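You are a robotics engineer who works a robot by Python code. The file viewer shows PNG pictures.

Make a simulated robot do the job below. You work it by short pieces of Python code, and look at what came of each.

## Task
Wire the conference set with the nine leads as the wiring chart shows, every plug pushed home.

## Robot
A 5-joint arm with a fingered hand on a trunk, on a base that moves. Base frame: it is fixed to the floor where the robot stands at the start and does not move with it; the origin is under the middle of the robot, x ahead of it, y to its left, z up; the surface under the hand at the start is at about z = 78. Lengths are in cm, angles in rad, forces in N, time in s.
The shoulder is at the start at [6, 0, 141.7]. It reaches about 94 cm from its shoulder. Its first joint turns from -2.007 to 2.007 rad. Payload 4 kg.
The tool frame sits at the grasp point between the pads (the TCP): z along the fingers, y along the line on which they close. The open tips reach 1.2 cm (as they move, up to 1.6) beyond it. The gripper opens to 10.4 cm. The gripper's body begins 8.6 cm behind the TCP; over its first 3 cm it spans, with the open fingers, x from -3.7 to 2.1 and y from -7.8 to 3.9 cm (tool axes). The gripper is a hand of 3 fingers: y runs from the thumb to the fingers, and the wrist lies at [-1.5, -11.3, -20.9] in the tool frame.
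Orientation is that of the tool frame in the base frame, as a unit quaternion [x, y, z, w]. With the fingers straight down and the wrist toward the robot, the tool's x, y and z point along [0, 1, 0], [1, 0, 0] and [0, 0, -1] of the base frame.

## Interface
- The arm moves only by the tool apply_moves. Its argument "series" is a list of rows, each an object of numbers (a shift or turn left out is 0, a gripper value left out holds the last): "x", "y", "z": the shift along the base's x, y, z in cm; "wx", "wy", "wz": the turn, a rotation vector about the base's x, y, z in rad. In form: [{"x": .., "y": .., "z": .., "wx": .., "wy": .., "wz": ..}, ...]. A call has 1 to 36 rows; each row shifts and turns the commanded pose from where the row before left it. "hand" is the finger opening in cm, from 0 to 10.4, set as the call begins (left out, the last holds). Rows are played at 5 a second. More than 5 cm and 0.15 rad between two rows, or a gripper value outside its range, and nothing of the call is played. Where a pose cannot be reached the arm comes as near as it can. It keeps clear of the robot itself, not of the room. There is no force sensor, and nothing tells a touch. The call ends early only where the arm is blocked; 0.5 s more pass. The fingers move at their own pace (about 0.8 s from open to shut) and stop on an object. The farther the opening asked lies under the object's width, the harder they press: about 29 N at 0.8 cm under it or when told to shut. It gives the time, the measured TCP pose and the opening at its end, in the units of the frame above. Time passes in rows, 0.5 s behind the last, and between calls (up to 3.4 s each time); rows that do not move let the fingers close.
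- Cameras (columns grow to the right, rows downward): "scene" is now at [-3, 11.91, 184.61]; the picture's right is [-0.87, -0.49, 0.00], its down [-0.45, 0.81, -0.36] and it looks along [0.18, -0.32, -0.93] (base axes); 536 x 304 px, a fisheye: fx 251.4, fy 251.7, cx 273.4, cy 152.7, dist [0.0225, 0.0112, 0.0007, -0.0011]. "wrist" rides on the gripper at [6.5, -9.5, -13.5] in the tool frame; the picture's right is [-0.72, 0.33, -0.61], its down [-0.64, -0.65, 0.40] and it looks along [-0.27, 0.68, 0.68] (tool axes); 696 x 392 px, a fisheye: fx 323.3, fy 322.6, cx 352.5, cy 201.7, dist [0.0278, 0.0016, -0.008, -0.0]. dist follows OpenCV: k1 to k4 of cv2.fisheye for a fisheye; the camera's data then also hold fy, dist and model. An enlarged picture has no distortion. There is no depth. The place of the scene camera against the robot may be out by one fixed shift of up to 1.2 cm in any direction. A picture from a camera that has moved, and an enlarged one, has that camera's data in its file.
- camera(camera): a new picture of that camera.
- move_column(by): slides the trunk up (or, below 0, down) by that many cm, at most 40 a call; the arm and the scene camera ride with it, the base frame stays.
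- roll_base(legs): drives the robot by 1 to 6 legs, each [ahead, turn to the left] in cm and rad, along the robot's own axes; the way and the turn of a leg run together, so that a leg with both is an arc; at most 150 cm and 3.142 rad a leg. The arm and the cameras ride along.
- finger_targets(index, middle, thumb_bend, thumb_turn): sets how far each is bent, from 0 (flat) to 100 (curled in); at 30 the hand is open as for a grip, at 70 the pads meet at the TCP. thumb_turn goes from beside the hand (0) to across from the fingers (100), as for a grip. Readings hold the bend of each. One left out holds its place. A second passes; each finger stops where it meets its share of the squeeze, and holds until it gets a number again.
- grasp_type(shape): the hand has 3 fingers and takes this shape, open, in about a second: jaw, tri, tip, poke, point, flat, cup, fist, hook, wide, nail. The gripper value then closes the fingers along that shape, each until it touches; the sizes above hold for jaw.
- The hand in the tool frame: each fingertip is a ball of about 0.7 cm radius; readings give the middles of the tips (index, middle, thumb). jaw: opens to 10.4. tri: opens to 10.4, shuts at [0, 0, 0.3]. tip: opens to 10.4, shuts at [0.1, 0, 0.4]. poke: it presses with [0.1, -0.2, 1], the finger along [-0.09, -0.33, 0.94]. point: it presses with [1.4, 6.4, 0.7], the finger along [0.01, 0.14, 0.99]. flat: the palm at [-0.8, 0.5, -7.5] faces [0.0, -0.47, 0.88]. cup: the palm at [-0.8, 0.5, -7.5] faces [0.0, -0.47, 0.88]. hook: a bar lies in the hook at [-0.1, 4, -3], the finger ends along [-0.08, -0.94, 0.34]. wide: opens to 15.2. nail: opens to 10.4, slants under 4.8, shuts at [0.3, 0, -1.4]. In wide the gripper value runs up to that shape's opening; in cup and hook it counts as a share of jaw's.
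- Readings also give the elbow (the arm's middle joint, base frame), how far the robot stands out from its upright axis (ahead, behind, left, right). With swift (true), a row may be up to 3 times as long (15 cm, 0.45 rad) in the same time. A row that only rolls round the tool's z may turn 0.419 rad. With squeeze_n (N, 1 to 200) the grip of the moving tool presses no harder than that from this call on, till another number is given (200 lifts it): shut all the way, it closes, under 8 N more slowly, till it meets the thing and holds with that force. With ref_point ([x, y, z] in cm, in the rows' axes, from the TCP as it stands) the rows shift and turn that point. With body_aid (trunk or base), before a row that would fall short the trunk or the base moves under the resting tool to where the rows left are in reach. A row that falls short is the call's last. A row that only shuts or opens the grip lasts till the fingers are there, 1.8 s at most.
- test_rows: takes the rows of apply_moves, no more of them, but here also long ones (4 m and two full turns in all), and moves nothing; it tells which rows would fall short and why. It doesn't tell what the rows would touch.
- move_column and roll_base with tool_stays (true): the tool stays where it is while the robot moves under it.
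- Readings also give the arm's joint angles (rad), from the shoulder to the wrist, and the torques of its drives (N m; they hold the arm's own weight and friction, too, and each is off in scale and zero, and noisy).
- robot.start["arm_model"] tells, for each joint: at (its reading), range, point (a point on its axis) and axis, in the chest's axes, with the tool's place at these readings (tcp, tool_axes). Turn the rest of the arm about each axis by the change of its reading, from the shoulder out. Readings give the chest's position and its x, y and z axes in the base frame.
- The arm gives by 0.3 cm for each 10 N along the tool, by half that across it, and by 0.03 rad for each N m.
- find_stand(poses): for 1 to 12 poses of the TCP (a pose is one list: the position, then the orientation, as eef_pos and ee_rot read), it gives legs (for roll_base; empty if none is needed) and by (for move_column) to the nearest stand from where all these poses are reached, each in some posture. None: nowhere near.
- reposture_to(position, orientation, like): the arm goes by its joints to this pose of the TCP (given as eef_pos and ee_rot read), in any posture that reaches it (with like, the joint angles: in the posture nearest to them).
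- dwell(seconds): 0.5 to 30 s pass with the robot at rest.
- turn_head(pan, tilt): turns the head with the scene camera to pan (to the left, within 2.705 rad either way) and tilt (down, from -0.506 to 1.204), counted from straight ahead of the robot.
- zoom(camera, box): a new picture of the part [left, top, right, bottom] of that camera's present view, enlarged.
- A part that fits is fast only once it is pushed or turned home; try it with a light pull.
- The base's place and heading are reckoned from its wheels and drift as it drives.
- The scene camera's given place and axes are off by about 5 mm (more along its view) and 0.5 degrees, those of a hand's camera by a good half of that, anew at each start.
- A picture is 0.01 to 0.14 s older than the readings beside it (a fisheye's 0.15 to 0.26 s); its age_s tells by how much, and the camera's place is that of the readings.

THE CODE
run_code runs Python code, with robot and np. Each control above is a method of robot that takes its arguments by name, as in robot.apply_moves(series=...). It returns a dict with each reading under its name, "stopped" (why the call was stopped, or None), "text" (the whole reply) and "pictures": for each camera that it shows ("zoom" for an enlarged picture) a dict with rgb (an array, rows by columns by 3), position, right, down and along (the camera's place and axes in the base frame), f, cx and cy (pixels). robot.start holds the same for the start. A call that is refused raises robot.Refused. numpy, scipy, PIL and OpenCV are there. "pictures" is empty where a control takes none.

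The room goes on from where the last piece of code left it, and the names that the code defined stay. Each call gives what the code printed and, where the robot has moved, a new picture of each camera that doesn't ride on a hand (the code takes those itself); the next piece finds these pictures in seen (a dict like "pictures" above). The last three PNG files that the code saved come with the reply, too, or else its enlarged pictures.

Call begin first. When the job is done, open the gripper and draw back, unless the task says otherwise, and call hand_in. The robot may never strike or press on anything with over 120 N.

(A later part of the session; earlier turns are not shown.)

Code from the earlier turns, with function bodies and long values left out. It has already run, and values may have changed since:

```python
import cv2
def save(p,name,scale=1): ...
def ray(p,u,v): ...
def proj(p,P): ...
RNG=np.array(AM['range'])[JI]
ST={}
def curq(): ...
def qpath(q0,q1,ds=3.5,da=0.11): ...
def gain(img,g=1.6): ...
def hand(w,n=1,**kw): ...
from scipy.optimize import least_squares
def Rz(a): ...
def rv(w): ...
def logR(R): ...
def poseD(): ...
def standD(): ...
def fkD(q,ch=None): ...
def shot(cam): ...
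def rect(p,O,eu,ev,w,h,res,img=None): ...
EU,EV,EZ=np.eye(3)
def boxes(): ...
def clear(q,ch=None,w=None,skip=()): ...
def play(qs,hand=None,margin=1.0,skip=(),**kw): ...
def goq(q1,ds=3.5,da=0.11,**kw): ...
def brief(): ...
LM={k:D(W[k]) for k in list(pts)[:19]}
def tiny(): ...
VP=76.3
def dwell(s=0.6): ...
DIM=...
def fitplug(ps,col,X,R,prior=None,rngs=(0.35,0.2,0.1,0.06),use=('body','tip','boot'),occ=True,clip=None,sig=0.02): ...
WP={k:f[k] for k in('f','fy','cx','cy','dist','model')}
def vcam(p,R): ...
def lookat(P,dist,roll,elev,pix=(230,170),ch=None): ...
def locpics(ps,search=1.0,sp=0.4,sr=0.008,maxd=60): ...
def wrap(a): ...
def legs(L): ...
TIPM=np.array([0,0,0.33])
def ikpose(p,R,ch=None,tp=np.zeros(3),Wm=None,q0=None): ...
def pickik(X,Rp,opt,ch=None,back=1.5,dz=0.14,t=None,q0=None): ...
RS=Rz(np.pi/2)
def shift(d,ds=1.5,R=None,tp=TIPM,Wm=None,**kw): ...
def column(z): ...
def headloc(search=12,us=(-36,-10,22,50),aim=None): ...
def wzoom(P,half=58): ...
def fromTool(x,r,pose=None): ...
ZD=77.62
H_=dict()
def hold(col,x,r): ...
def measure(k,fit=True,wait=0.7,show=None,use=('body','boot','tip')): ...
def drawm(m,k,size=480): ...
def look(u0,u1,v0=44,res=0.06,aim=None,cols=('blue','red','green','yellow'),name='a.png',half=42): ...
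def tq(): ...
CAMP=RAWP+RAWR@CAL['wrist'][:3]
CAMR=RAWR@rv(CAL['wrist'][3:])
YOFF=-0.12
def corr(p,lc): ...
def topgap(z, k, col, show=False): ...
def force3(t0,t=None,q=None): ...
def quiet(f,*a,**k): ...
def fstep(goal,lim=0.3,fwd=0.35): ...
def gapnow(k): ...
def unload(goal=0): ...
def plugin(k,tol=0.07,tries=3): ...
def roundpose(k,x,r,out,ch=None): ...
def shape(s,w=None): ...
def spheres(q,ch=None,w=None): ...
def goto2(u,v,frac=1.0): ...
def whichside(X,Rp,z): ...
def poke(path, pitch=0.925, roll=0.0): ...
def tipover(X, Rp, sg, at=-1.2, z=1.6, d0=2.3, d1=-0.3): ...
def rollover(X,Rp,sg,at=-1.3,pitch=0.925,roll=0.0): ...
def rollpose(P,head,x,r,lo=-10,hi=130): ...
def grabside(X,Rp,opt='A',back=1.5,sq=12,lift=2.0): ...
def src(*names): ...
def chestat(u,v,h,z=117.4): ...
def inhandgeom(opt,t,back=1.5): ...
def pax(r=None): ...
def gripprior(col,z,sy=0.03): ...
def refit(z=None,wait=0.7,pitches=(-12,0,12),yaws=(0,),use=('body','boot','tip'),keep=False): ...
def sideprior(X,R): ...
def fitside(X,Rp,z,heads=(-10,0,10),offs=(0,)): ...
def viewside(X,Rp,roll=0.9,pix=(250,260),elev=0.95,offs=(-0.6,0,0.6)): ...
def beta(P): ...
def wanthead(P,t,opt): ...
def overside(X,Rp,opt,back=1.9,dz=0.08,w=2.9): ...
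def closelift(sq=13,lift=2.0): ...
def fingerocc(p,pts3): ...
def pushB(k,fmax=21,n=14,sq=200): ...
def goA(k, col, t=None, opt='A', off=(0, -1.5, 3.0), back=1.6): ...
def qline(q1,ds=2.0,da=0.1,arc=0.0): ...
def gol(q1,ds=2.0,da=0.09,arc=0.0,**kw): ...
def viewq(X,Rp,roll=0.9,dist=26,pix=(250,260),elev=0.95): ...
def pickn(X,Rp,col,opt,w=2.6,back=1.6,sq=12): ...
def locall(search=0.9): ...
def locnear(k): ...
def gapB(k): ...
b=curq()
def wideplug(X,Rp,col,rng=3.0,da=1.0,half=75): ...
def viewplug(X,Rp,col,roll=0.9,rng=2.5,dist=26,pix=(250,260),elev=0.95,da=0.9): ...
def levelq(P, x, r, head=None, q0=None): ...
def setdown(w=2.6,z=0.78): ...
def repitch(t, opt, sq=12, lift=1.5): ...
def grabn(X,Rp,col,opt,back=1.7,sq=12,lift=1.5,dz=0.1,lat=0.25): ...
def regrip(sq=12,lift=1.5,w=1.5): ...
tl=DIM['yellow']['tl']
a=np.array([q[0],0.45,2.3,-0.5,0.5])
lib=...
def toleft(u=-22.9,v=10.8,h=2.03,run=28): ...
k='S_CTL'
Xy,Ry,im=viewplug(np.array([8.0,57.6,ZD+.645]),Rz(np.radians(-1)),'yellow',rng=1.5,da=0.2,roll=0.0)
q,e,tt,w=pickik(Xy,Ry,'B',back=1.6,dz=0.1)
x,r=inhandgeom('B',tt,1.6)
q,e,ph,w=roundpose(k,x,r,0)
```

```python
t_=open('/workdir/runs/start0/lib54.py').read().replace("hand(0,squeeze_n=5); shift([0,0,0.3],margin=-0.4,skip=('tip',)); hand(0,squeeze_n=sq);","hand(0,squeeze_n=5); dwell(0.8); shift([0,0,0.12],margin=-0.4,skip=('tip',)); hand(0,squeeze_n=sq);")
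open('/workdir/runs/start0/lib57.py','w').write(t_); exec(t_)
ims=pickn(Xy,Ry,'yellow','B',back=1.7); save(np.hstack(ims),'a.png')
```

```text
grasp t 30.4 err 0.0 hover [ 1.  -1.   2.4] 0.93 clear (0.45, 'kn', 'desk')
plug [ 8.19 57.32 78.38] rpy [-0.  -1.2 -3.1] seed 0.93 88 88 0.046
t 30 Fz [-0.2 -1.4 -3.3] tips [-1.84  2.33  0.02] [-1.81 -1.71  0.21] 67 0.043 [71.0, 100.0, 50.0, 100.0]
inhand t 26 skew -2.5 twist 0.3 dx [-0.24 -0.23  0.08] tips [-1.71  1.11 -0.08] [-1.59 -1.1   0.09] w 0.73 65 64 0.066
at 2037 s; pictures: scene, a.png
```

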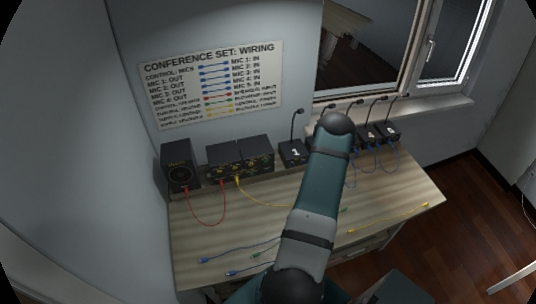

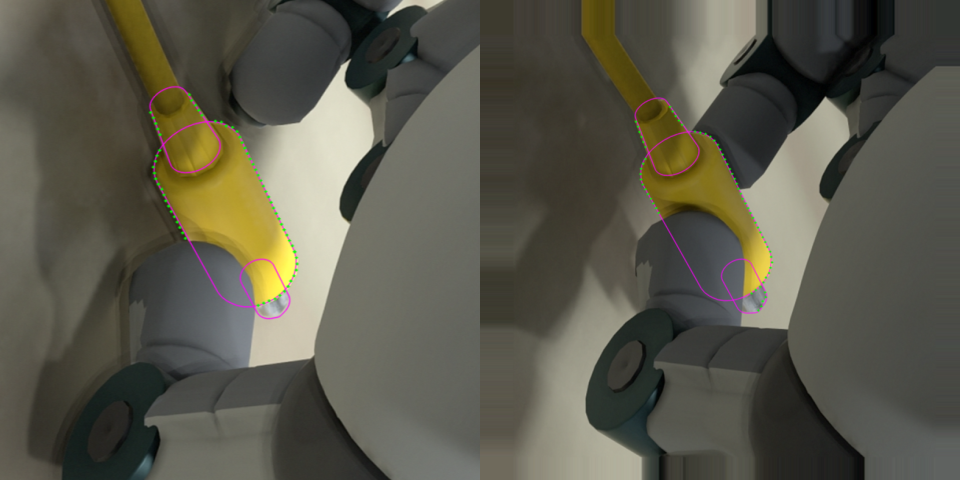

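```python
x,r=H_['x'],H_['r']; shift([-2,1,4],ds=1.0); gol(levelq(np.array([-10,62,88.]),x,r),ds=1.2,da=0.05); q=roundpose(k,x,r,tl+5)[0]; gol(q,ds=1.2,da=0.05); im=refit(pitches=(-6,0,6)); H_['r0']=H_['r'].copy()
q,e,ph,w=roundpose(k,H_['x'],H_['r'],tl+1.6); print(q.round(2),ph,w.round(1),clear(roundpose(k,H_['x'],H_['r'],0)[0],skip=('tip',))); gol(q,ds=0.8); m=measure(k); save(np.hstack([im,m['im']]),'a.png'); save(gain(shot('wrist')['rgb']),'b.png')
```

```text
inhand t 23 skew 0.2 twist 0.3 dx [0.1  0.08 0.11] tips [-1.76  1.11 -0.07] [-1.7  -1.11  0.29] w 0.77 71 65 0.077
[ 0.25  0.91  1.67  0.24 -1.61] -36.0 [-0.   0.1  0. ] (0.28, 'mid', 'stack')
S_CTL du 0.29 dz -0.27 depth -1.35 gap 2.29 | yaw 0.6 pitch -0.1 roll -35.9 | slip [-0.01  0.    0.01] n 71 0.082 loc 12 0.05 [ 0.2   0.03 -0.22] w 0.77
at 2049 s; pictures: scene, a.png, b.png
```

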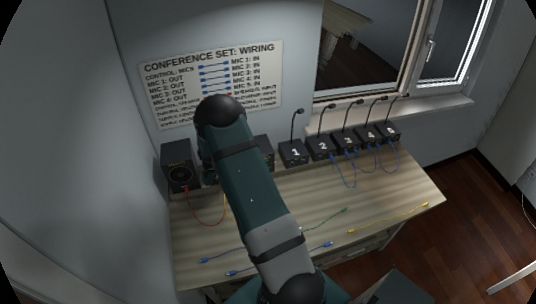

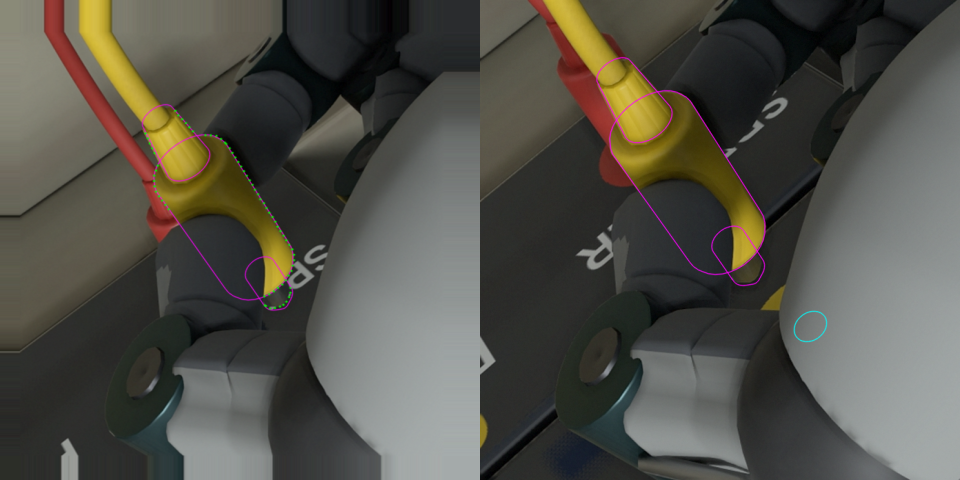

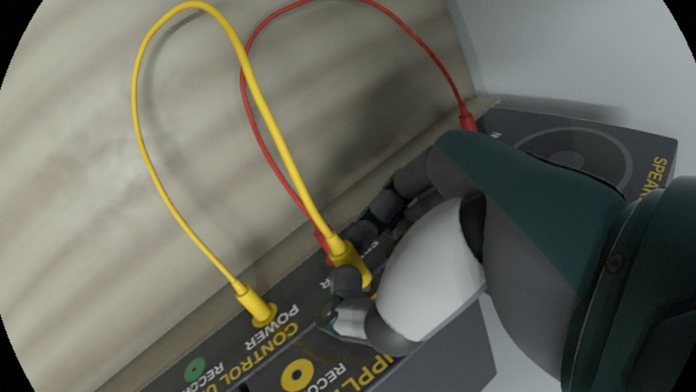

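```python
m=plugin(k,tries=2); print(m.get('fail'),force3(H_['t0'])); ims=[m['im0'],m['im']]
if not m.get('fail'):
    try: m=pushB(k,fmax=18,sq=22)
    except RuntimeError as e: print(e); m=gapB(k); print(m['gap'],m['F3'])
    ims.append(m['im'])
save(np.hstack(ims),'a.png')
```

```text
S_CTL aligned (array([ 0.06, -0.29, -0.06]), array([ -0.1,  -0.3, -35.6])) entered [-0.02  0.32  0.05] F 6.4 fit 65 0.06 loc 16
None [1.2 5.2 2.5]
 push [(0.61, -1.54, 1.1, 5.2, 2.5), (0.54, -1.41, 1.2, 9.1, 3.8), (0.52, -1.35, -1.0, 14.6, 0.9), (0.51, -1.28, 0.7, 14.8, 0.8), (0.49, -1.16, -0.0, 17.8, 0.2), (0.48, -1.11, -1.6, 19.4, 0.1)]
at 2063 s; pictures: scene, a.png
```

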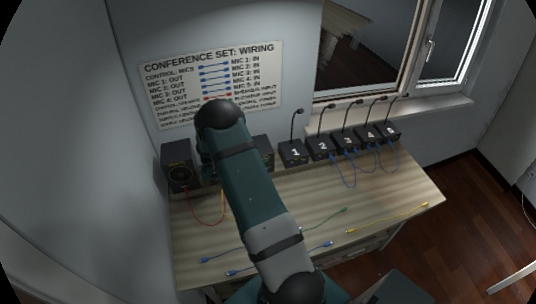

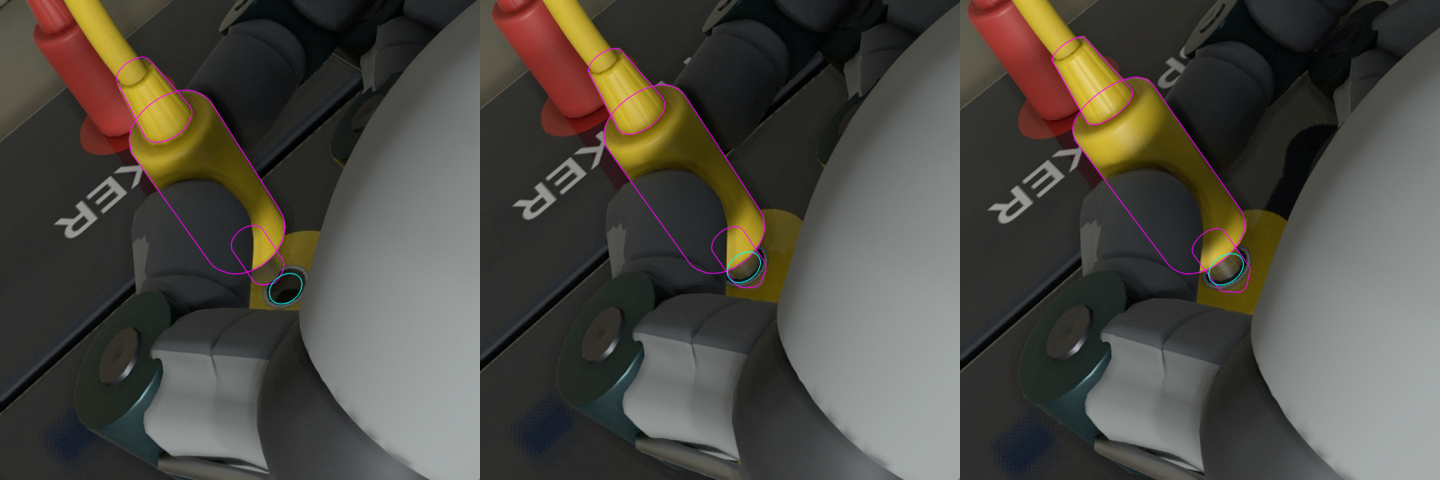

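```python
hand(0,squeeze_n=200); log=[]
for i in range(5):
    m=gapB(k); log.append((round(m['gap'],2),m['T'][0].round(2),m['F3'],ST['grip_width'],clear(curq(),skip=('tip',))))
    if m['gap']<0.15 or m['F']>26 or m['T'][0][0]>-0.7: break
    try: fstep([0,min(28,m['F']+6),0],fwd=0.25)
    except RuntimeError as e: print(e); break
for l in log: print(l)
save(m['im'],'a.png')
```

```text
(np.float64(0.46), array([-0.95,  0.91, -0.89]), array([-0.8, 18.3,  0.8]), 0.45, (0.1, 'mid', 'stack'))
(np.float64(0.43), array([-1.05,  0.94, -0.72]), array([-1.2, 22.7,  0. ]), 0.47, (0.05, 'mid', 'stack'))
(np.float64(0.42), array([-1.01,  0.94, -0.71]), array([-0.5, 27. ,  1.9]), 0.47, (0.04, 'mid', 'stack'))
at 2067 s; pictures: scene, a.png
```

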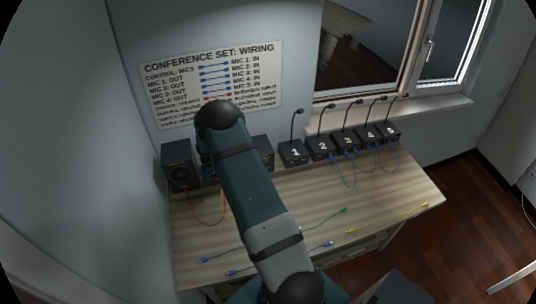

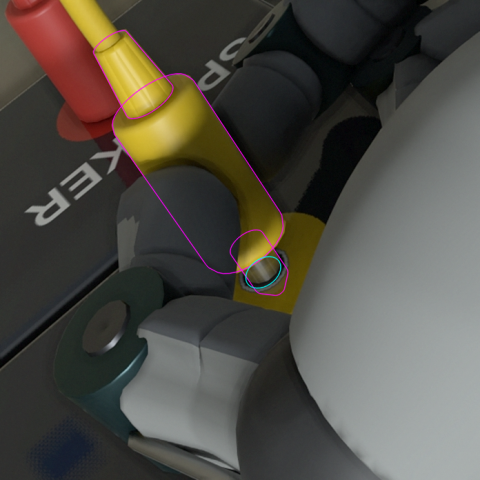

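```python
print(m['ang'].round(1)); log=[]
for goal in (15,6,0,-2):
    fstep([0,goal,0]); m=gapB(k); log.append((round(m['gap'],2),m['T'][0].round(2),m['F3'],m['ang'].round(1)))
for l in log: print(l)
save(m['im'],'a.png')
```

```text
[ -1.2  10.7 -34.9]
(np.float64(0.43), array([-0.9 ,  0.86, -0.78]), array([ 1.2, 16.7,  0.2]), array([ -1.4,  11. , -34.8]))
(np.float64(0.47), array([-0.94,  0.86, -0.77]), array([1.6, 7.2, 2.4]), array([ -1.8,  10.5, -34.7]))
(np.float64(0.48), array([-1.02,  0.87, -0.8 ]), array([-0.8,  1.2, -2.2]), array([ -2.1,  10.4, -34.6]))
(np.float64(0.49), array([-1.06,  0.88, -0.79]), array([-2.5, -1.5, -1.1]), array([ -2.6,  10.1, -34.5]))
at 2072 s; pictures: scene, a.png
```

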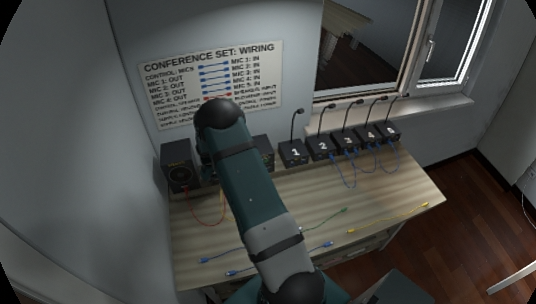

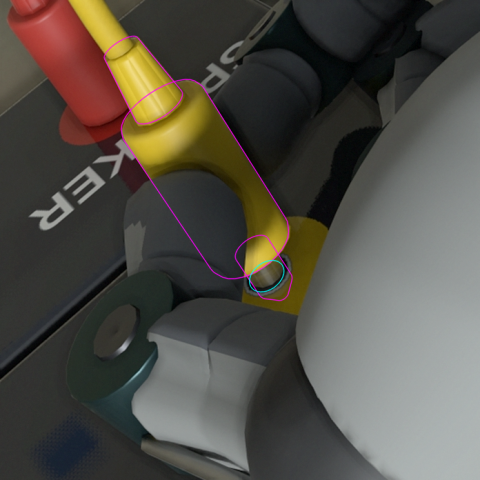

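```python
lib='''
def straighten(k,n=5,tol=1.5):
    for i in range(n):
        m=gapB(k); a=np.radians(m['ang'][:2]); L=m['gap']-m['T'][:,0].mean()+0.2
        if np.abs(m['ang'][:2]).max()<tol: break
        shift([-L*a[0]*0.8,-m['F']/40*(abs(m['F'])>2),L*a[1]*0.8],margin=-0.3,ds=0.3)
    print(' straight',round(m['gap'],2),m['ang'].round(1),m['F3'],m['T'].mean(0).round(2)); return m
def pushC(k,fmax=21,n=12,sq=22):
    hand(0,squeeze_n=sq); m=gapB(k); log=[]
    for i in range(n):
        log.append((round(float(m['gap']),2),round(float(m['T'][:,0].mean()),2),*m['ang'][:2].round(0).tolist(),*m['F3'].tolist()))
        if ST['grip_width']<0.25 or m['F']>fmax or (m['F']>10 and m['T'][:,0].mean()>-0.8) or (m['gap']<0.13 and m['F']>14): break
        a=np.radians(m['ang'][:2]); L=m['gap']-m['T'][:,0].mean()+0.2; big=np.abs(m['ang'][:2]).max()>4
        d=np.clip([-L*a[0]*0.7,0 if big else (min(fmax+3,max(m['F'],0)+7)-m['F'])/22,L*a[1]*0.7],[-.15,0,-.15],[.15,.3,.15])
        d[0]*=not(abs(m['F3'][0])>5 and d[0]*m['F3'][0]>0); d[2]*=not(abs(m['F3'][2])>5 and d[2]*m['F3'][2]>0)
        if not d.any(): d[1]=0.15
        try: shift(d,margin=-0.4,ds=0.3)
        except RuntimeError as e: print(e); break
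        m=gapB(k)
    print(' push',*log,sep='\\n   '); return m
'''
open('/workdir/runs/start0/lib58.py','w').write(lib); exec(lib)
hand(0,squeeze_n=12); m=straighten(k); save(m['im'],'a.png')
```

```text
straight 0.58 [ -0.6   1.5 -35.6] [4.3 0.6 7.3] [-1.24  0.07 -0.01]
at 2079 s; pictures: scene, a.png
```

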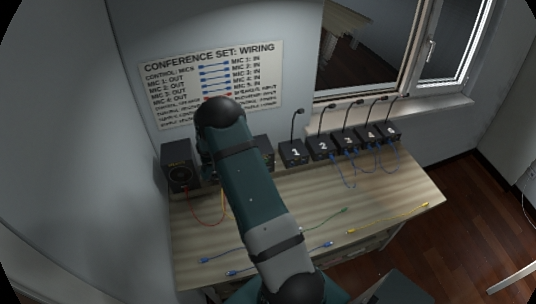

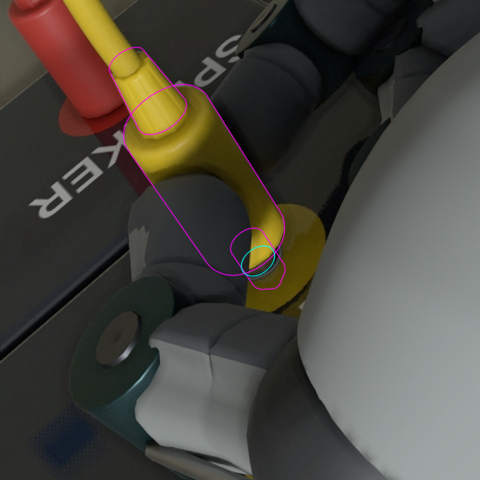

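```python
for i in range(2): fstep([0,1,0],lim=0.2); dwell(0.5)
print(force3(H_['t0'])); im=refit(pitches=(-8,0,8),yaws=(-3,3),use=('body','boot')); H_['r0']=H_['r'].copy(); m=gapB(k); print(m['gap'],m['ang'].round(1),m['e'].round(2),m['F3'],m['T'].round(2))
save(np.hstack([im,m['im'],cv2.resize(gain(m['z']['rgb']),(480,480))]),'a.png')
```

```text
[2.  0.1 3. ]
inhand t 22 skew -1.0 twist 0.1 dx [-0.05 -0.   -0.03] tips [-0.98  1.19  0.  ] [-1.45 -1.13  0.08] w 0.47 63 63 0.053
0.5657897051188456 [ -1.    3.5 -35.4] [-0.02  0.37  0.09] [2.3 0.1 3.9] [[-0.98  1.   -0.75]
 [-1.51 -0.84  0.65]]
at 2082 s; pictures: scene, a.png
```

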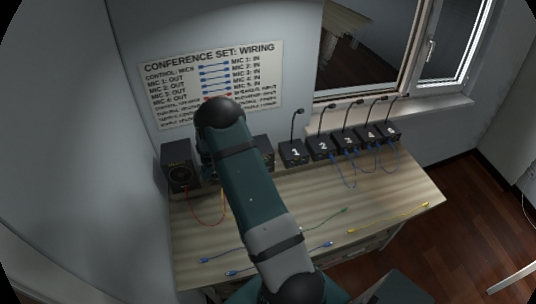

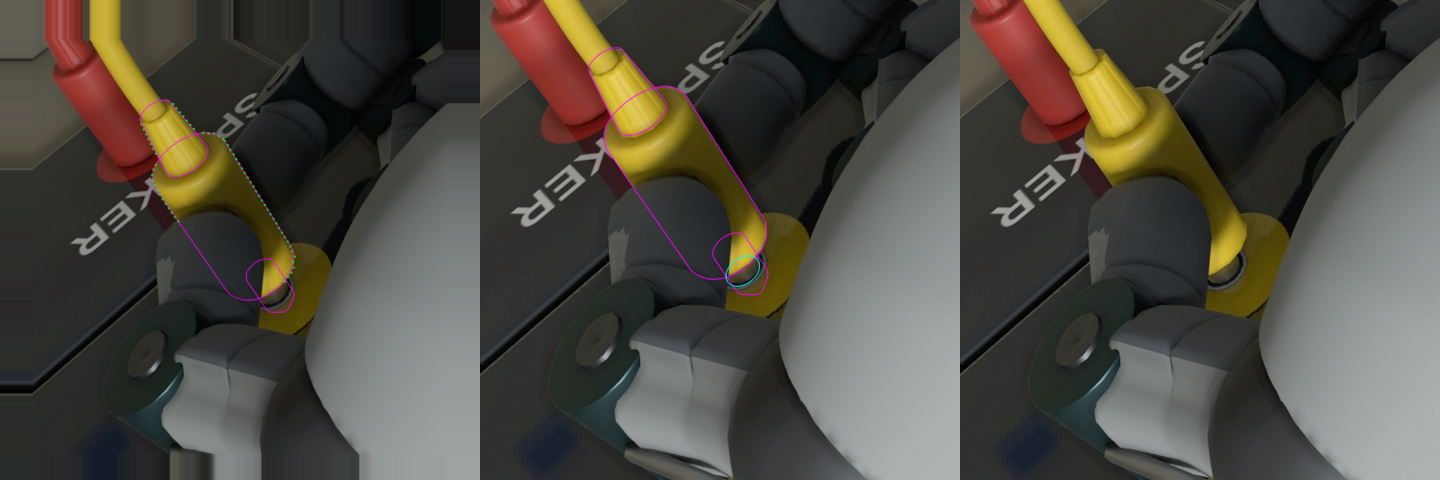

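```python
hand(0,squeeze_n=7); fstep([0,4,0]); m=gapB(k); p,R=m['tool']; Pp=p+R@(TIPM+[0,YOFF,0]); print('pinch',(Pp-LM[k]).round(2),m['F3'])
back=1.25; log=[]
for t in (26,30,34,38):
    x,r=inhandgeom('B',t,back); q,e,ph,w=roundpose(k,x,r,0.55); Rt=fkD(q)[1]; P=(lambda p,R:p+R@TIPM)(*fkD(curq()))
    p,R=m['tool']; off=(p+R@(TIPM+[0,YOFF,0])-LM[k])*[1,0,1]
    q,e,w=ikpose(P-0.6*off-Rt@TIPM,Rt,None,TIPM,np.diag([6,0.3,6])); play(qpath(curq(),q,0.3,0.02),margin=-0.3)
    H_['x'],H_['r'],H_['r0']=x,r,r.copy(); refit(pitches=(-6,0),use=('body','boot')); H_['r0']=H_['r'].copy(); m=gapB(k); print(t,round(m['gap'],2),m['ang'].round(1),m['e'].round(2),m['F3'],clear(curq(),skip=('tip',)))
    if m['gap']>0.72 or abs(m['ang'][1])>12: break
save(m['im'],'a.png')
```

```text
pinch [-0.47 -1.54 -0.05] [0.2 3.8 1.6]
inhand t 18 skew 0.5 twist -0.0 dx [-0.16 -0.4  -0.15] tips [-1.14  1.21  0.08] [-1.53 -1.09  0.2 ] w 0.58 64 63 0.09
26 0.48 [  5.2   5.3 -36.1] [0.01 0.45 0.05] [3.8 4.8 3.3] (0.48, 'mid', 'stack')
inhand t 21 skew 2.3 twist -0.2 dx [-0.17 -0.35 -0.08] tips [-1.08  1.19  0.03] [-1.37 -1.1   0.21] w 0.61 61 58 0.087
30 0.51 [  7.6   5.  -36.7] [0.02 0.41 0.07] [5.6 5.2 2.9] (0.72, 'mid', 'stack')
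inhand t 25 skew 2.8 twist -0.2 dx [-0.16 -0.34 -0.05] tips [-1.08  1.19  0.  ] [-1.4  -1.1   0.18] w 0.6 59 58 0.084
34 0.55 [  8.2   4.2 -37.2] [0.02 0.38 0.06] [3.6 3.5 1.8] (0.93, 'mid', 'stack')
inhand t 28 skew 2.9 twist -0.3 dx [-0.16 -0.32 -0.02] tips [-1.06  1.21 -0.04] [-1.4  -1.12  0.14] w 0.62 58 57 0.092
38 0.57 [  9.1   4.5 -38.2] [0.02 0.35 0.06] [6.2 3.9 1.9] (1.19, 'mid', 'stack')
at 2095 s; pictures: scene, a.png
```

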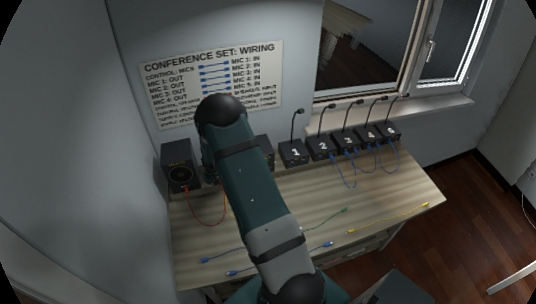

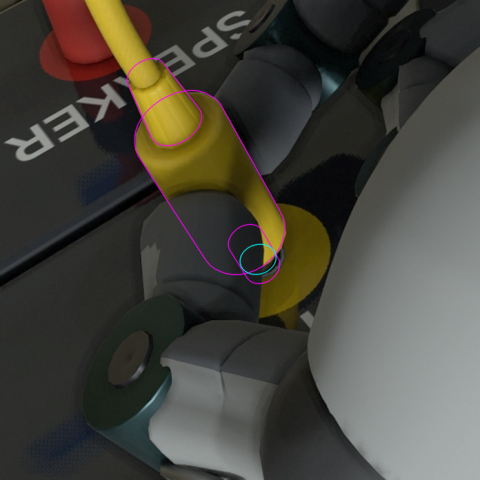

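```python
for i in range(5):
    a=np.radians(m['ang'][:2]); L=m['gap']-m['T'][:,0].mean()+0.2
    if np.abs(m['ang'][:2]).max()<1.6: break
    shift(np.clip([-L*a[0]*0.8,(4-m['F'])/40,L*a[1]*0.8],-0.18,0.18),margin=-0.3,ds=0.3); quiet(refit,pitches=(-4,4),use=('body','boot')); H_['r0']=H_['r'].copy(); m=gapB(k); print(round(m['gap'],2),m['ang'].round(1),m['e'].round(2),m['F3'],m['T'].round(2).tolist())
im=refit(pitches=(-4,4),use=('body','boot')); save(np.hstack([im,m['im']]),'a.png')
```

```text
0.57 [  8.1   2.6 -38.1] [0.01 0.36 0.04] [1.8 4.6 2.6] [[-1.09, 0.8, -0.8], [-1.32, -0.97, 0.75]]
0.57 [  5.1  -0.8 -38. ] [-0.02  0.37 -0.02] [1.1 4.3 1.4] [[-1.06, 0.84, -0.73], [-1.27, -0.85, 0.89]]
0.63 [  2.8  -5.5 -37.9] [-0.1   0.31 -0.16] [ 0.9  3.9 -1.1] [[-0.95, 0.93, -0.59], [-1.22, -0.84, 0.97]]
0.66 [  3.4  -5.7 -37.7] [-0.13  0.28 -0.26] [-0.5  3.9 -2.2] [[-0.89, 0.94, -0.57], [-1.16, -0.83, 0.98]]
0.63 [  3.9  -4.4 -37.8] [-0.16  0.31 -0.37] [-1.8  2.6 -5.1] [[-0.92, 0.93, -0.36], [-1.22, -0.86, 1.04]]
inhand t 39 skew 5.2 twist 0.5 dx [-0.   -0.01  0.01] tips [-0.79  1.08  0.34] [-1.34 -1.19  0.27] w 0.52 50 47 0.084
at 2105 s; pictures: scene, a.png
```

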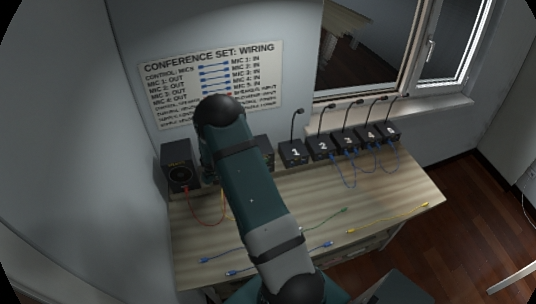

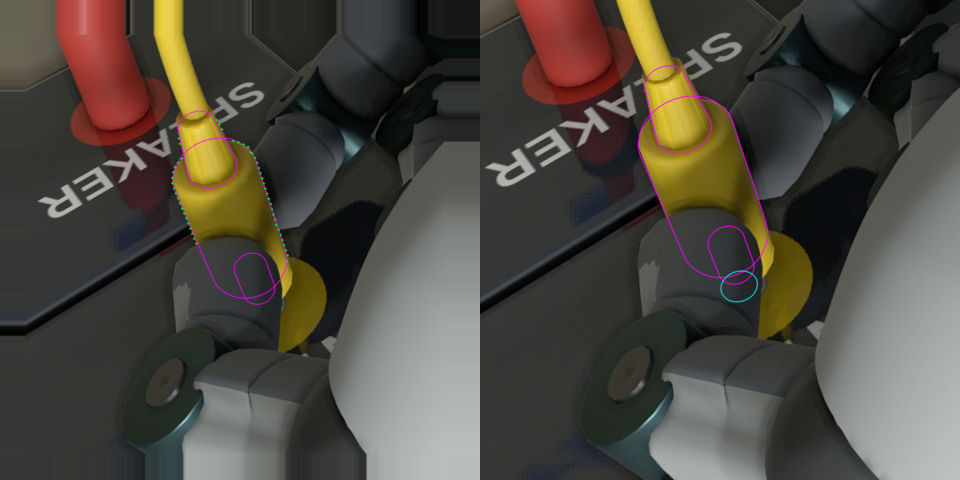

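```python
lib='''
def infit(k,multi=False,wait=0.6):
    # pose of a plug whose tip is in socket k and whose body is in the pinch
    col=H_['col']; tl=DIM[col]['tl']
    if wait: dwell(wait)
    X,Rp=fromTool(H_['x'],H_['r']); lc=locnear(k); z=corr(wzoom(LM[k]-EV*1.8,62),lc); p,R=z['tool']; mid=p+R@(z['tips'][[0,2]].mean(0)+[0,YOFF,0]); X,Rp=fromTool(H_['x'],H_['r'],z['tool']); ia=pax(); R0=R@H_['r0']
    def pr(X,Rp):
        d=Rp[:,0]; e=X+d*(VP+0.1-X[1])/d[1]-LM[k]; y=np.cross(d,np.cross(R[:,1],d)); w=logR(R0.T@Rp)
        return np.array([e[0]/0.03,e[2]/0.03,(mid-X)@y/0.05,w[0]/(0.05 if col=='blue' else 0.01),d[0]/0.25,d[2]/0.25])
    d=LM[k]-mid; d/=np.linalg.norm(d); best=None
    st=[(VP-X[1],Rp[:,0])]+([(g,dd) for g in (0.05,0.3,0.55) for dd in (d,EV)] if multi else [])
    for g,dd in st:
        R1=rv(np.cross(Rp[:,0],dd))@Rp; o=fitplug([z],col,LM[k]-dd*g,R1,pr,rngs=(0.25,0.12,0.06),use=('body','boot'))
        if best is None or o[2].get('inl',0)>best[2].get('inl',0): best=o
    X,Rp,info=best; H_['x'],H_['r']=R.T@(X-p),R.T@Rp; d=Rp[:,0]
    m=dict(X=X,Rp=Rp,z=z,lc=lc,gap=VP-X[1],info=info,tool=z['tool'],ang=np.degrees([np.arctan2(-d[0],d[1]),np.arcsin(d[2]),np.arcsin(Rp[2,1])]),T=(p+(z['tips'][[0,2]]+[0,YOFF,0])@R.T-X)@RS,mid=mid-LM[k])
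    m['F3']=force3(H_['t0']); m['F']=m['F3'][1]; m['im']=drawm(m,k); return m
def say(m): print('gap %.2f'%m['gap'],'ang',m['ang'][:2].round(1),'pinch',m['mid'].round(2),'F',m['F3'],m['info']['n'],m['info'].get('inl'),'w',ST['grip_width'])
'''
open('/workdir/runs/start0/lib59.py','w').write(lib); exec(lib)
m=infit(k,True); say(m); save(m['im'],'a.png')
```

```text
gap 0.56 ang [-0.8  5.2] pinch [-0.2  -1.69 -0.  ] F [-2.2  2.3 -3.7] 55 54 w 0.55
at 2106 s; pictures: scene, a.png
```

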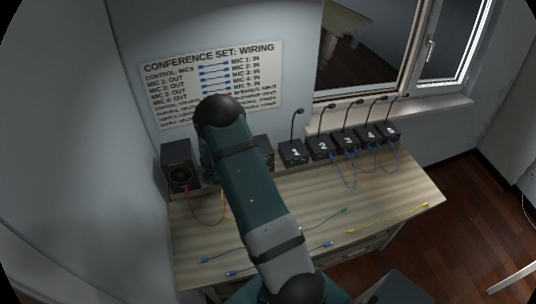

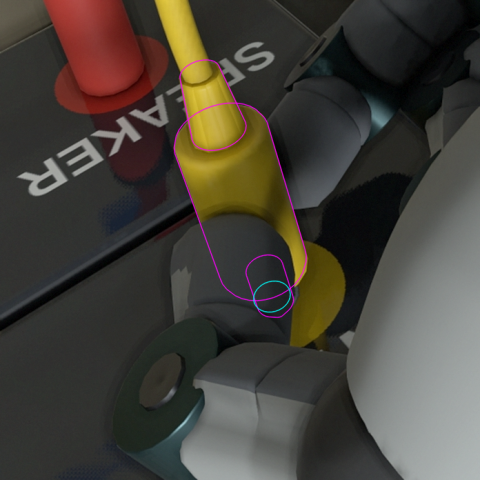

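```python
lib='''
def pushC(k,fmax=21,n=12,sq=22,tmin=-0.75):
    m=infit(k); log=[]; firm=False
    for i in range(n):
        log.append((round(float(m['gap']),2),round(float(m['T'][:,0].mean()),2),*m['ang'][:2].round(0).tolist(),*m['F3'].tolist(),ST['grip_width']))
        if ST['grip_width']<0.25 or m['F']>fmax or (m['F']>10 and m['T'][:,0].mean()>tmin) or (m['gap']<0.13 and m['F']>14): break
        a=np.radians(m['ang'][:2]); L=m['gap']-m['T'][:,0].mean()+0.2; big=np.abs(m['ang'][:2]).max()>3.5 and i<n-5
        if not big and not firm: hand(0,squeeze_n=sq); firm=True
        d=np.clip([-L*a[0]*0.8,0 if big else (min(fmax+3,max(m['F'],0)+7)-m['F'])/22,L*a[1]*0.8],[-.15,0,-.15],[.15,.3,.15])
        d[0]*=not(abs(m['F3'][0])>5 and d[0]*m['F3'][0]>0); d[2]*=not(abs(m['F3'][2])>5 and d[2]*m['F3'][2]>0)
        if np.abs(d).max()<0.05: d[1]=0.15
        try: shift(d,margin=-0.4,ds=0.3)
        except RuntimeError as e: print(e); break
        m=infit(k,multi=True)
    print(' push',*log,sep='\\n   '); return m
'''
open('/workdir/runs/start0/lib60.py','w').write(lib); exec(lib)
m=pushC(k,fmax=23,sq=200); save(m['im'],'a.png')
```

```text
push
   (0.57, -1.11, -1.0, 5.0, -2.5, 2.4, -4.0, 0.55)
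   (0.55, -1.13, -2.0, 4.0, 0.4, 4.1, -1.2, 0.5)
   (0.55, -1.08, -2.0, 0.0, 1.7, 3.5, 1.3, 0.49)
   (0.61, -0.98, -2.0, 2.0, 6.6, 6.7, 2.4, 0.29)
   (0.56, -1.0, -1.0, 4.0, 6.8, 12.8, 1.5, 0.29)
   (0.55, -0.96, -1.0, 2.0, 6.8, 12.4, 4.1, 0.29)
   (0.17, -1.02, -2.0, 5.0, 7.8, 10.1, 2.9, 0.26)
   (0.24, -0.96, -1.0, 1.0, 5.9, 9.7, 3.8, 0.26)
   (0.18, -0.82, -0.0, -1.0, 7.3, 12.3, 7.2, 0.26)
   (0.19, -0.78, -0.0, -1.0, 6.3, 15.2, 4.7, 0.28)
   (0.16, -0.81, -1.0, -2.0, 3.0, 20.9, 4.3, 0.23)
at 2119 s; pictures: scene, a.png
```

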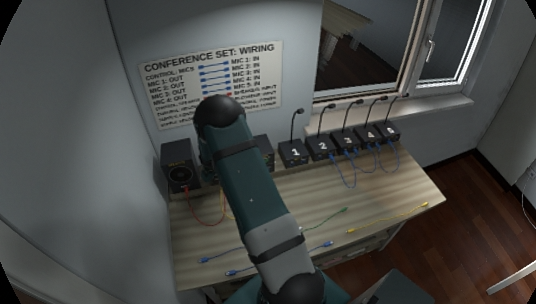

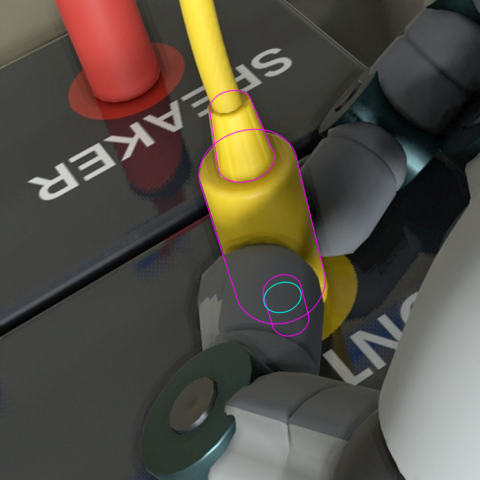

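```python
for i in range(3): fstep([0,0,0]); dwell(0.4)
print(force3(H_['t0'])); hand(2.6); shift([0,-1.1,0],ds=0.4,margin=-0.3); m=gapnow(k); print(m['gap'],m['tg'],m['T'].round(2)); save(m['im'],'a.png')
```

```text
Traceback (most recent call last):
  File "code188", line 1, in <module>
    for i in range(3): fstep([0,0,0]); dwell(0.4)
                                       ~~~~~^^^^^
  File "code23", line 2, in dwell
    def dwell(s=0.6): return upd(robot.dwell(seconds=s))
                                 ~~~~~~~~~~~^^^^^^^^^^^
Refused: 0.4 is not a number from 0.5 to 30
at 2120 s; pictures: scene
```

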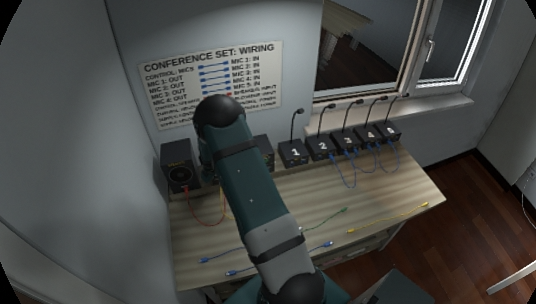

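```python
for i in range(2): dwell(0.5); fstep([0,0,0])
dwell(0.5); print(force3(H_['t0'])); hand(2.6); shift([0,-1.1,0],ds=0.4,margin=-0.3); m=gapnow(k); print(m['gap'],m['tg'],m['T'].round(2)); save(m['im'],'a.png')
```

```text
[ 1.  -1.   1.3]
1.2341312382950207 1.67 [[-0.75  2.21 -0.94]
 [-0.86 -1.18  1.53]]
at 2126 s; pictures: scene, a.png
```

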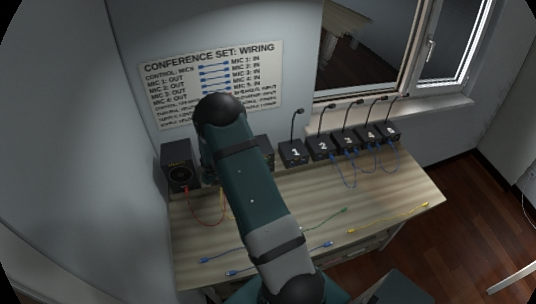

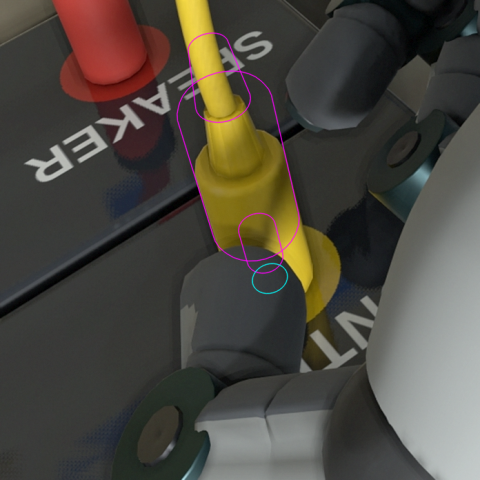

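```python
lib='''
def sideq(k,dist=21,dv=3.5,pix=(230,200),ch=None):
    S=LM[k]-EV*0.5; dc=ray(dict(WP,right=EU,down=EV,along=EZ),*pix); best=None
    for roll in (0.2,0.8,1.4):
        def res(q):
            p,R=fkD(q,ch); cp=p+R@CAMP; v=S-cp; n=np.linalg.norm(v)
            return np.r_[8*((R@CAMR).T@v/n-dc),0.4*(n-dist),1.5*(cp[1]-VP+dv),0.08*(cp[0]-S[0]),0.5*max(0,LM[k][2]+3-(p+R@TIPM)[2])]
        q0=lookat(S,dist,roll,1.1,pix=pix,ch=ch); o=least_squares(res,np.clip(q0,RNG[:,0]+1e-3,RNG[:,1]-1e-3),bounds=(RNG[:,0],RNG[:,1])); c=clear(o.x,ch)[0]; sc=o.cost+3*max(0,2.5-c)
        if best is None or sc<best[0]: best=(sc,o.x,c)
    return best[1],best[0],best[2]
def sidegap(k,col,move=True,**kw):
    if move:
        q,sc,c=sideq(k,**kw)
        if c<1.5: raise RuntimeError('side view too near %s'%c)
        gol(q,margin=0.8)
    dwell(0.7); f=vcam(*poseD()); S=LM[k]; z=wzoom(S-EV*1.0,58); lc=locpics([wzoom(proj(f,S),150)],0.9)
    if lc is not None: z=corr(z,lc)
    e=1.3; O=S-EV*1.0+[0,0,0.0]; c=z['position']-S; n=np.array([c[0],0,c[2]]); n/=np.linalg.norm(n); ex=np.cross(EV,n)
    im=gain(rect(z,O,ex,EV,4.4,5.0,0.0105)); im=np.ascontiguousarray(im); cv2.putText(im,k,(8,24),0,0.7,(255,255,255),2)
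    tg=topgap(z,k,col,g=0.3); print(k,'cam',c.round(1),'top',tg,'loc',lc and lc['n']); return im,z
'''
open('/workdir/runs/start0/lib61.py','w').write(lib); exec(lib)
shift(-3.5*poseD()[1][:,2],margin=-0.1,Wm=np.eye(3)*3,ds=0.8); shift([0,-2,4],margin=0.5,Wm=np.eye(3)*2); H_.clear()
for kk in ('S_CTL','C_PWR','C_SPK','SPK'): print(kk,sideq(kk))
```

```text
S_CTL (array([ 0.442,  0.951,  1.312,  0.634, -0.167]), np.float64(5.790000000000001), 0.57)
C_PWR (array([0.57 , 1.033, 1.377, 0.49 , 0.016]), np.float64(11.7), -1.4)
C_SPK (array([ 0.434,  1.077,  1.268,  0.552, -0.178]), np.float64(11.7), -1.4)
SPK (array([ 0.13 ,  1.322,  0.741,  0.85 , -0.62 ]), np.float64(16.259999999999998), -2.92)
at 2128 s; pictures: scene
```

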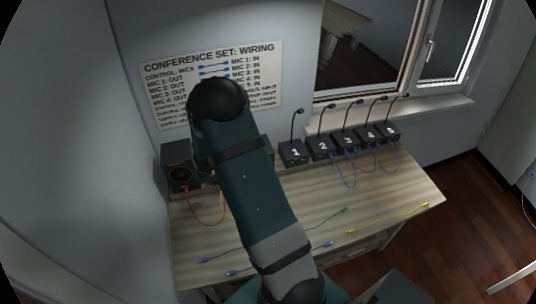

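```python
lib='''
def sideq(k,dist=20,dv=3.5,pix=(170,220),ch=None,du=0.0):
    S=LM[k]-EV*0.5; dc=ray(dict(WP,right=EU,down=EV,along=EZ),*pix); best=None; B=boxes(); lo=np.array([b[1] for b in B],float); hi=np.array([b[2] for b in B],float)
    def clr(q):
        sp=spheres(q,ch); x=np.array([s[1] for s in sp])[:,None]; r=np.array([s[2] for s in sp])
        return np.linalg.norm(np.maximum(np.maximum(lo-x,x-hi),0),axis=2).min(1)-r,x[:,0,2]-r
    for roll in (0.3,1.1):
        def res(q):
            p,R=fkD(q,ch); cp=p+R@CAMP; v=S-cp; n=np.linalg.norm(v); c,zl=clr(q)
            return np.r_[5*((R@CAMR).T@v/n-dc),0.25*(n-dist),1.0*(cp[1]-VP+dv),0.06*(cp[0]-S[0]-du),1.0*np.maximum(0,3.0-c),1.0*np.maximum(0,SAFEZ(k)-zl)]
        q0=lookat(S,dist+3,roll,1.0,pix=pix,ch=ch); o=least_squares(res,np.clip(q0,RNG[:,0]+1e-3,RNG[:,1]-1e-3),bounds=(RNG[:,0],RNG[:,1]),max_nfev=60); c=clear(o.x,ch)[0]
        if best is None or o.cost<best[0]: best=(o.cost,o.x,c)
    return best[1],best[0],best[2]
def SAFEZ(k): return 93.5 if LM[k][0]<-5 else 87.5
'''
open('/workdir/runs/start0/lib62.py','w').write(lib); exec(lib)
ims=[]
for kk,col in (('S_CTL','yellow'),('C_PWR','yellow')):
    print(kk,sideq(kk)); im,z=sidegap(kk,col); ims.append(im)
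save(np.hstack(ims),'a.png'); save(gain(shot('wrist')['rgb']),'b.png')
```

```text
S_CTL (array([ 0.405,  0.948,  1.28 ,  0.463, -0.507]), np.float64(0.028884351977618135), 2.94)
S_CTL cam [-0.2 -3.6 20.6] top 0.29 loc None
C_PWR (array([0.644, 0.821, 1.667, 0.518, 0.812]), np.float64(1.559460404701071), 2.96)
Traceback (most recent call last):
  File "code191", line 19, in <module>
    print(kk,sideq(kk)); im,z=sidegap(kk,col); ims.append(im)
                              ~~~~~~~^^^^^^^^
RuntimeError: clearance (-0.26, 'kn', 'stack')
at 2132 s; pictures: scene, 3218_zoom.png, 3219_zoom.png
```

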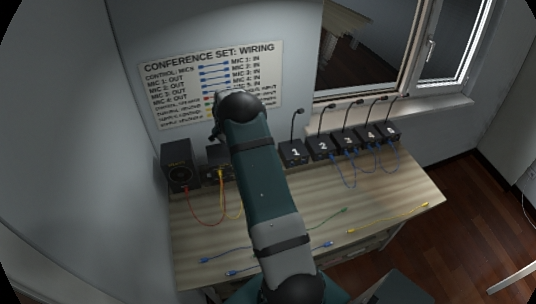

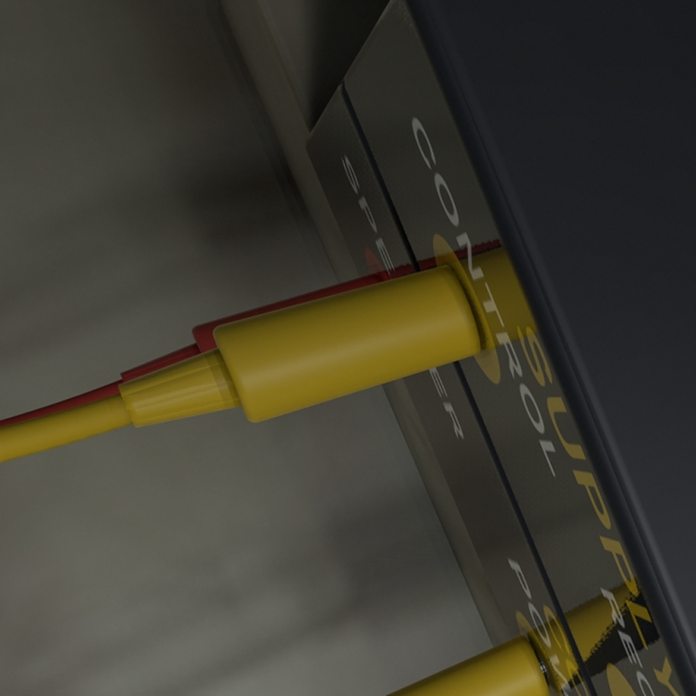

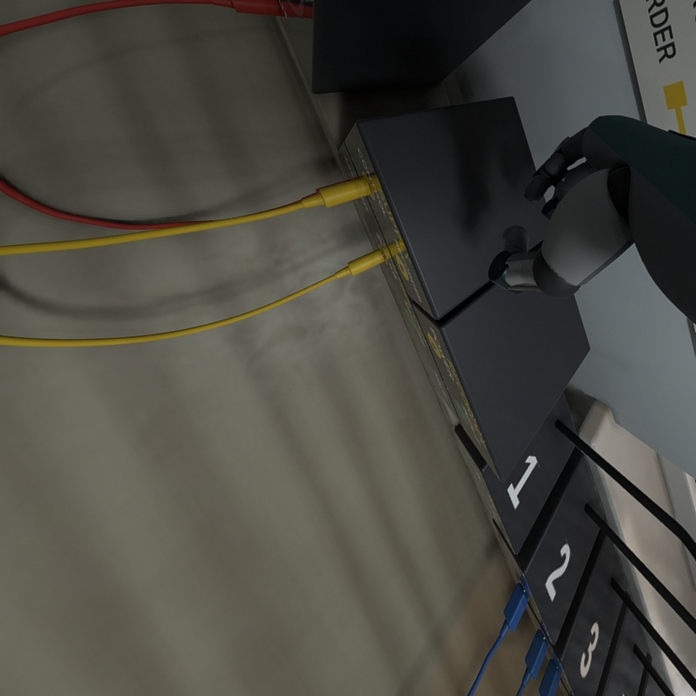

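```python
def gapzoom(k,half=22,size=560):
    z=wzoom(LM[k]-EV*0.3,half); return cv2.resize(gain(z['rgb']),(size,size),interpolation=cv2.INTER_AREA)
a=np.hstack([gapzoom('S_CTL'),gapzoom('C_PWR'),gapzoom('SPK')])
shift([2.5,2.0,0.5],ds=0.8,margin=1.5); dwell(0.7); print(vcam(*poseD())['position'].round(1))
b=np.hstack([gapzoom('S_CTL'),gapzoom('C_PWR'),gapzoom('C_SPK')]); save(np.vstack([a,b]),'a.png')
```

```text
Traceback (most recent call last):
  File "code192", line 4, in <module>
    shift([2.5,2.0,0.5],ds=0.8,margin=1.5); dwell(0.7); print(vcam(*poseD())['position'].round(1))
    ~~~~~^^^^^^^^^^^^^^^^^^^^^^^^^^^^^^^^^
RuntimeError: clearance (1.17, 'f', 'wall')
at 2132 s; pictures: 3221_zoom.png, 3222_zoom.png, 3223_zoom.png
```

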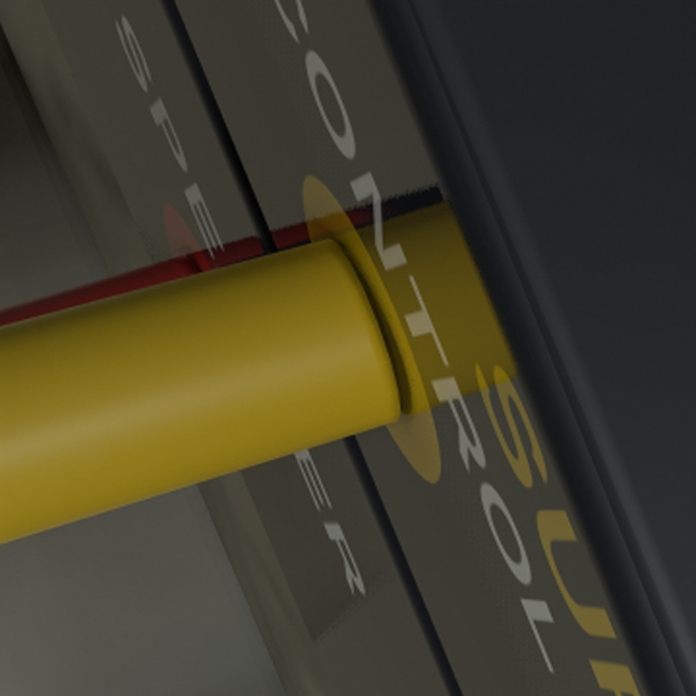

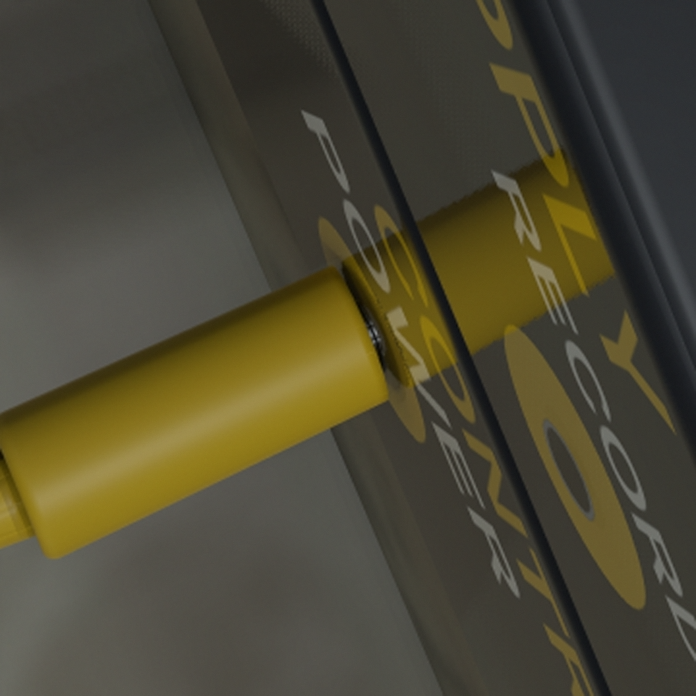

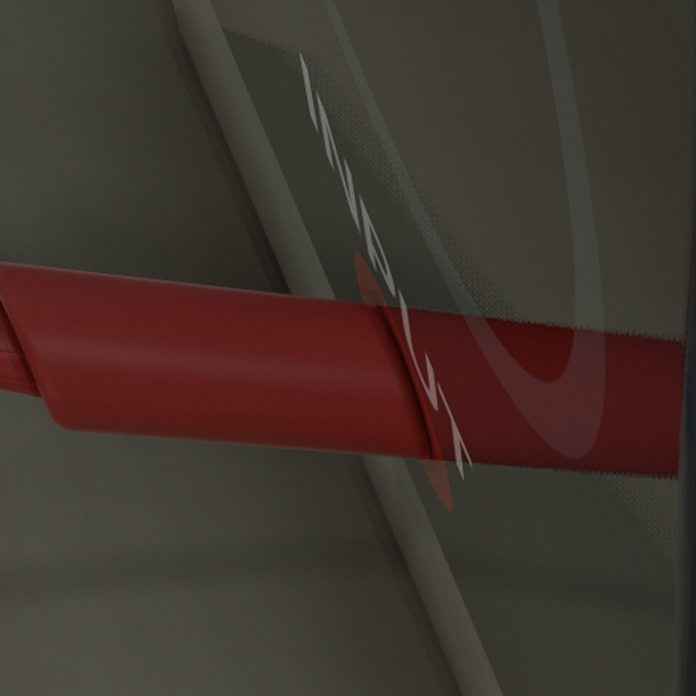

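```python
lib='''
def repush(k,col,opt='B',t=46,fmax=24,gap=0.08,w=2.4,leave=True):
    H_.clear(); shape('tip',w); back=DIM[col]['L']+0.22; x,r=inhandgeom(opt,t,back)
    if col=='blue':
        q=pickik(LM[k]-EV*gap,RS,opt,back=back,dz=0)[0]; p,R=fkD(q); x,r=R.T@(LM[k]-EV*gap-p),R.T@RS
    else: q=roundpose(k,x,r,gap)[0]; p,R=fkD(q)
    hold(col,x,r); Wm=np.diag([6,6 if col=='blue' else 0.3,6]); q1=ikpose(p-R[:,2]*3+[0,0,1.5],R,None,TIPM,Wm,q)[0]; q2=ikpose(p-R[:,2]*6+[0,-1,4],R,None,TIPM,Wm,q)[0]
    gol(q2); gol(q1,margin=0.5); gol(q,ds=0.8,margin=0.2)
    for i in range(3):
        dwell(0.6); lc=locnear(k); p,R=lc['tool']; e=p+R@(TIPM+[0,YOFF,0])-(LM[k]-EV*(gap+back))
        if np.abs(e).max()<0.1: break
        shift(-e,ds=0.4,margin=-0.1,Wm=Wm)
    im=cv2.resize(gain(wzoom(LM[k]-EV*2,62)['rgb']),(400,400)); H_['t0']=tq(); hand(0,squeeze_n=6); dwell(0.5); hand(0,squeeze_n=200); dwell(0.5); log=[]
    for goal in (7,14,20,fmax,fmax,fmax,fmax):
        fstep([0,goal,0]); dwell(0.5); F=force3(H_['t0']); lc=locnear(k); p,R=lc['tool']; log.append((round(VP-(p+R@TIPM)[1],2),*F.tolist()))
        if F[1]>fmax-2: break
    im2=cv2.resize(gain(wzoom(LM[k]-EV*2,62)['rgb']),(400,400)); print(k,e.round(2),'w',ST['grip_width'],log); unload(3); hand(w)
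    if leave: shift(-3*poseD()[1][:,2]+[0,-0.3,1],margin=-0.1,Wm=np.eye(3)*3,ds=0.8); shift([0,-1.5,4],margin=0.3,Wm=np.eye(3)*2)
    H_.clear(); return np.hstack([im,im2])
def gapzoom(k,half=22,size=560):
    z=wzoom(LM[k]-EV*0.3,half); return cv2.resize(gain(z['rgb']),(size,size),interpolation=cv2.INTER_AREA)
'''
open('/workdir/runs/start0/lib63.py','w').write(lib); exec(lib)
qside=curq(); shift([0,-14,2],ds=1.5,Wm=np.eye(3)*2); qback=curq()
a=repush('S_CTL','yellow'); save(a,'a.png'); save(gain(shot('wrist')['rgb']),'b.png')
```

```text
S_CTL [ 0.01  0.08 -0.04] w 0.01 [(np.float64(3.01), 0.5, 4.7, 0.3), (np.float64(2.97), 2.3, 10.4, 0.8), (np.float64(2.89), 2.2, 17.1, 0.9), (np.float64(2.84), 2.8, 22.6, -1.3)]
at 2160 s; pictures: scene, a.png, b.png
```

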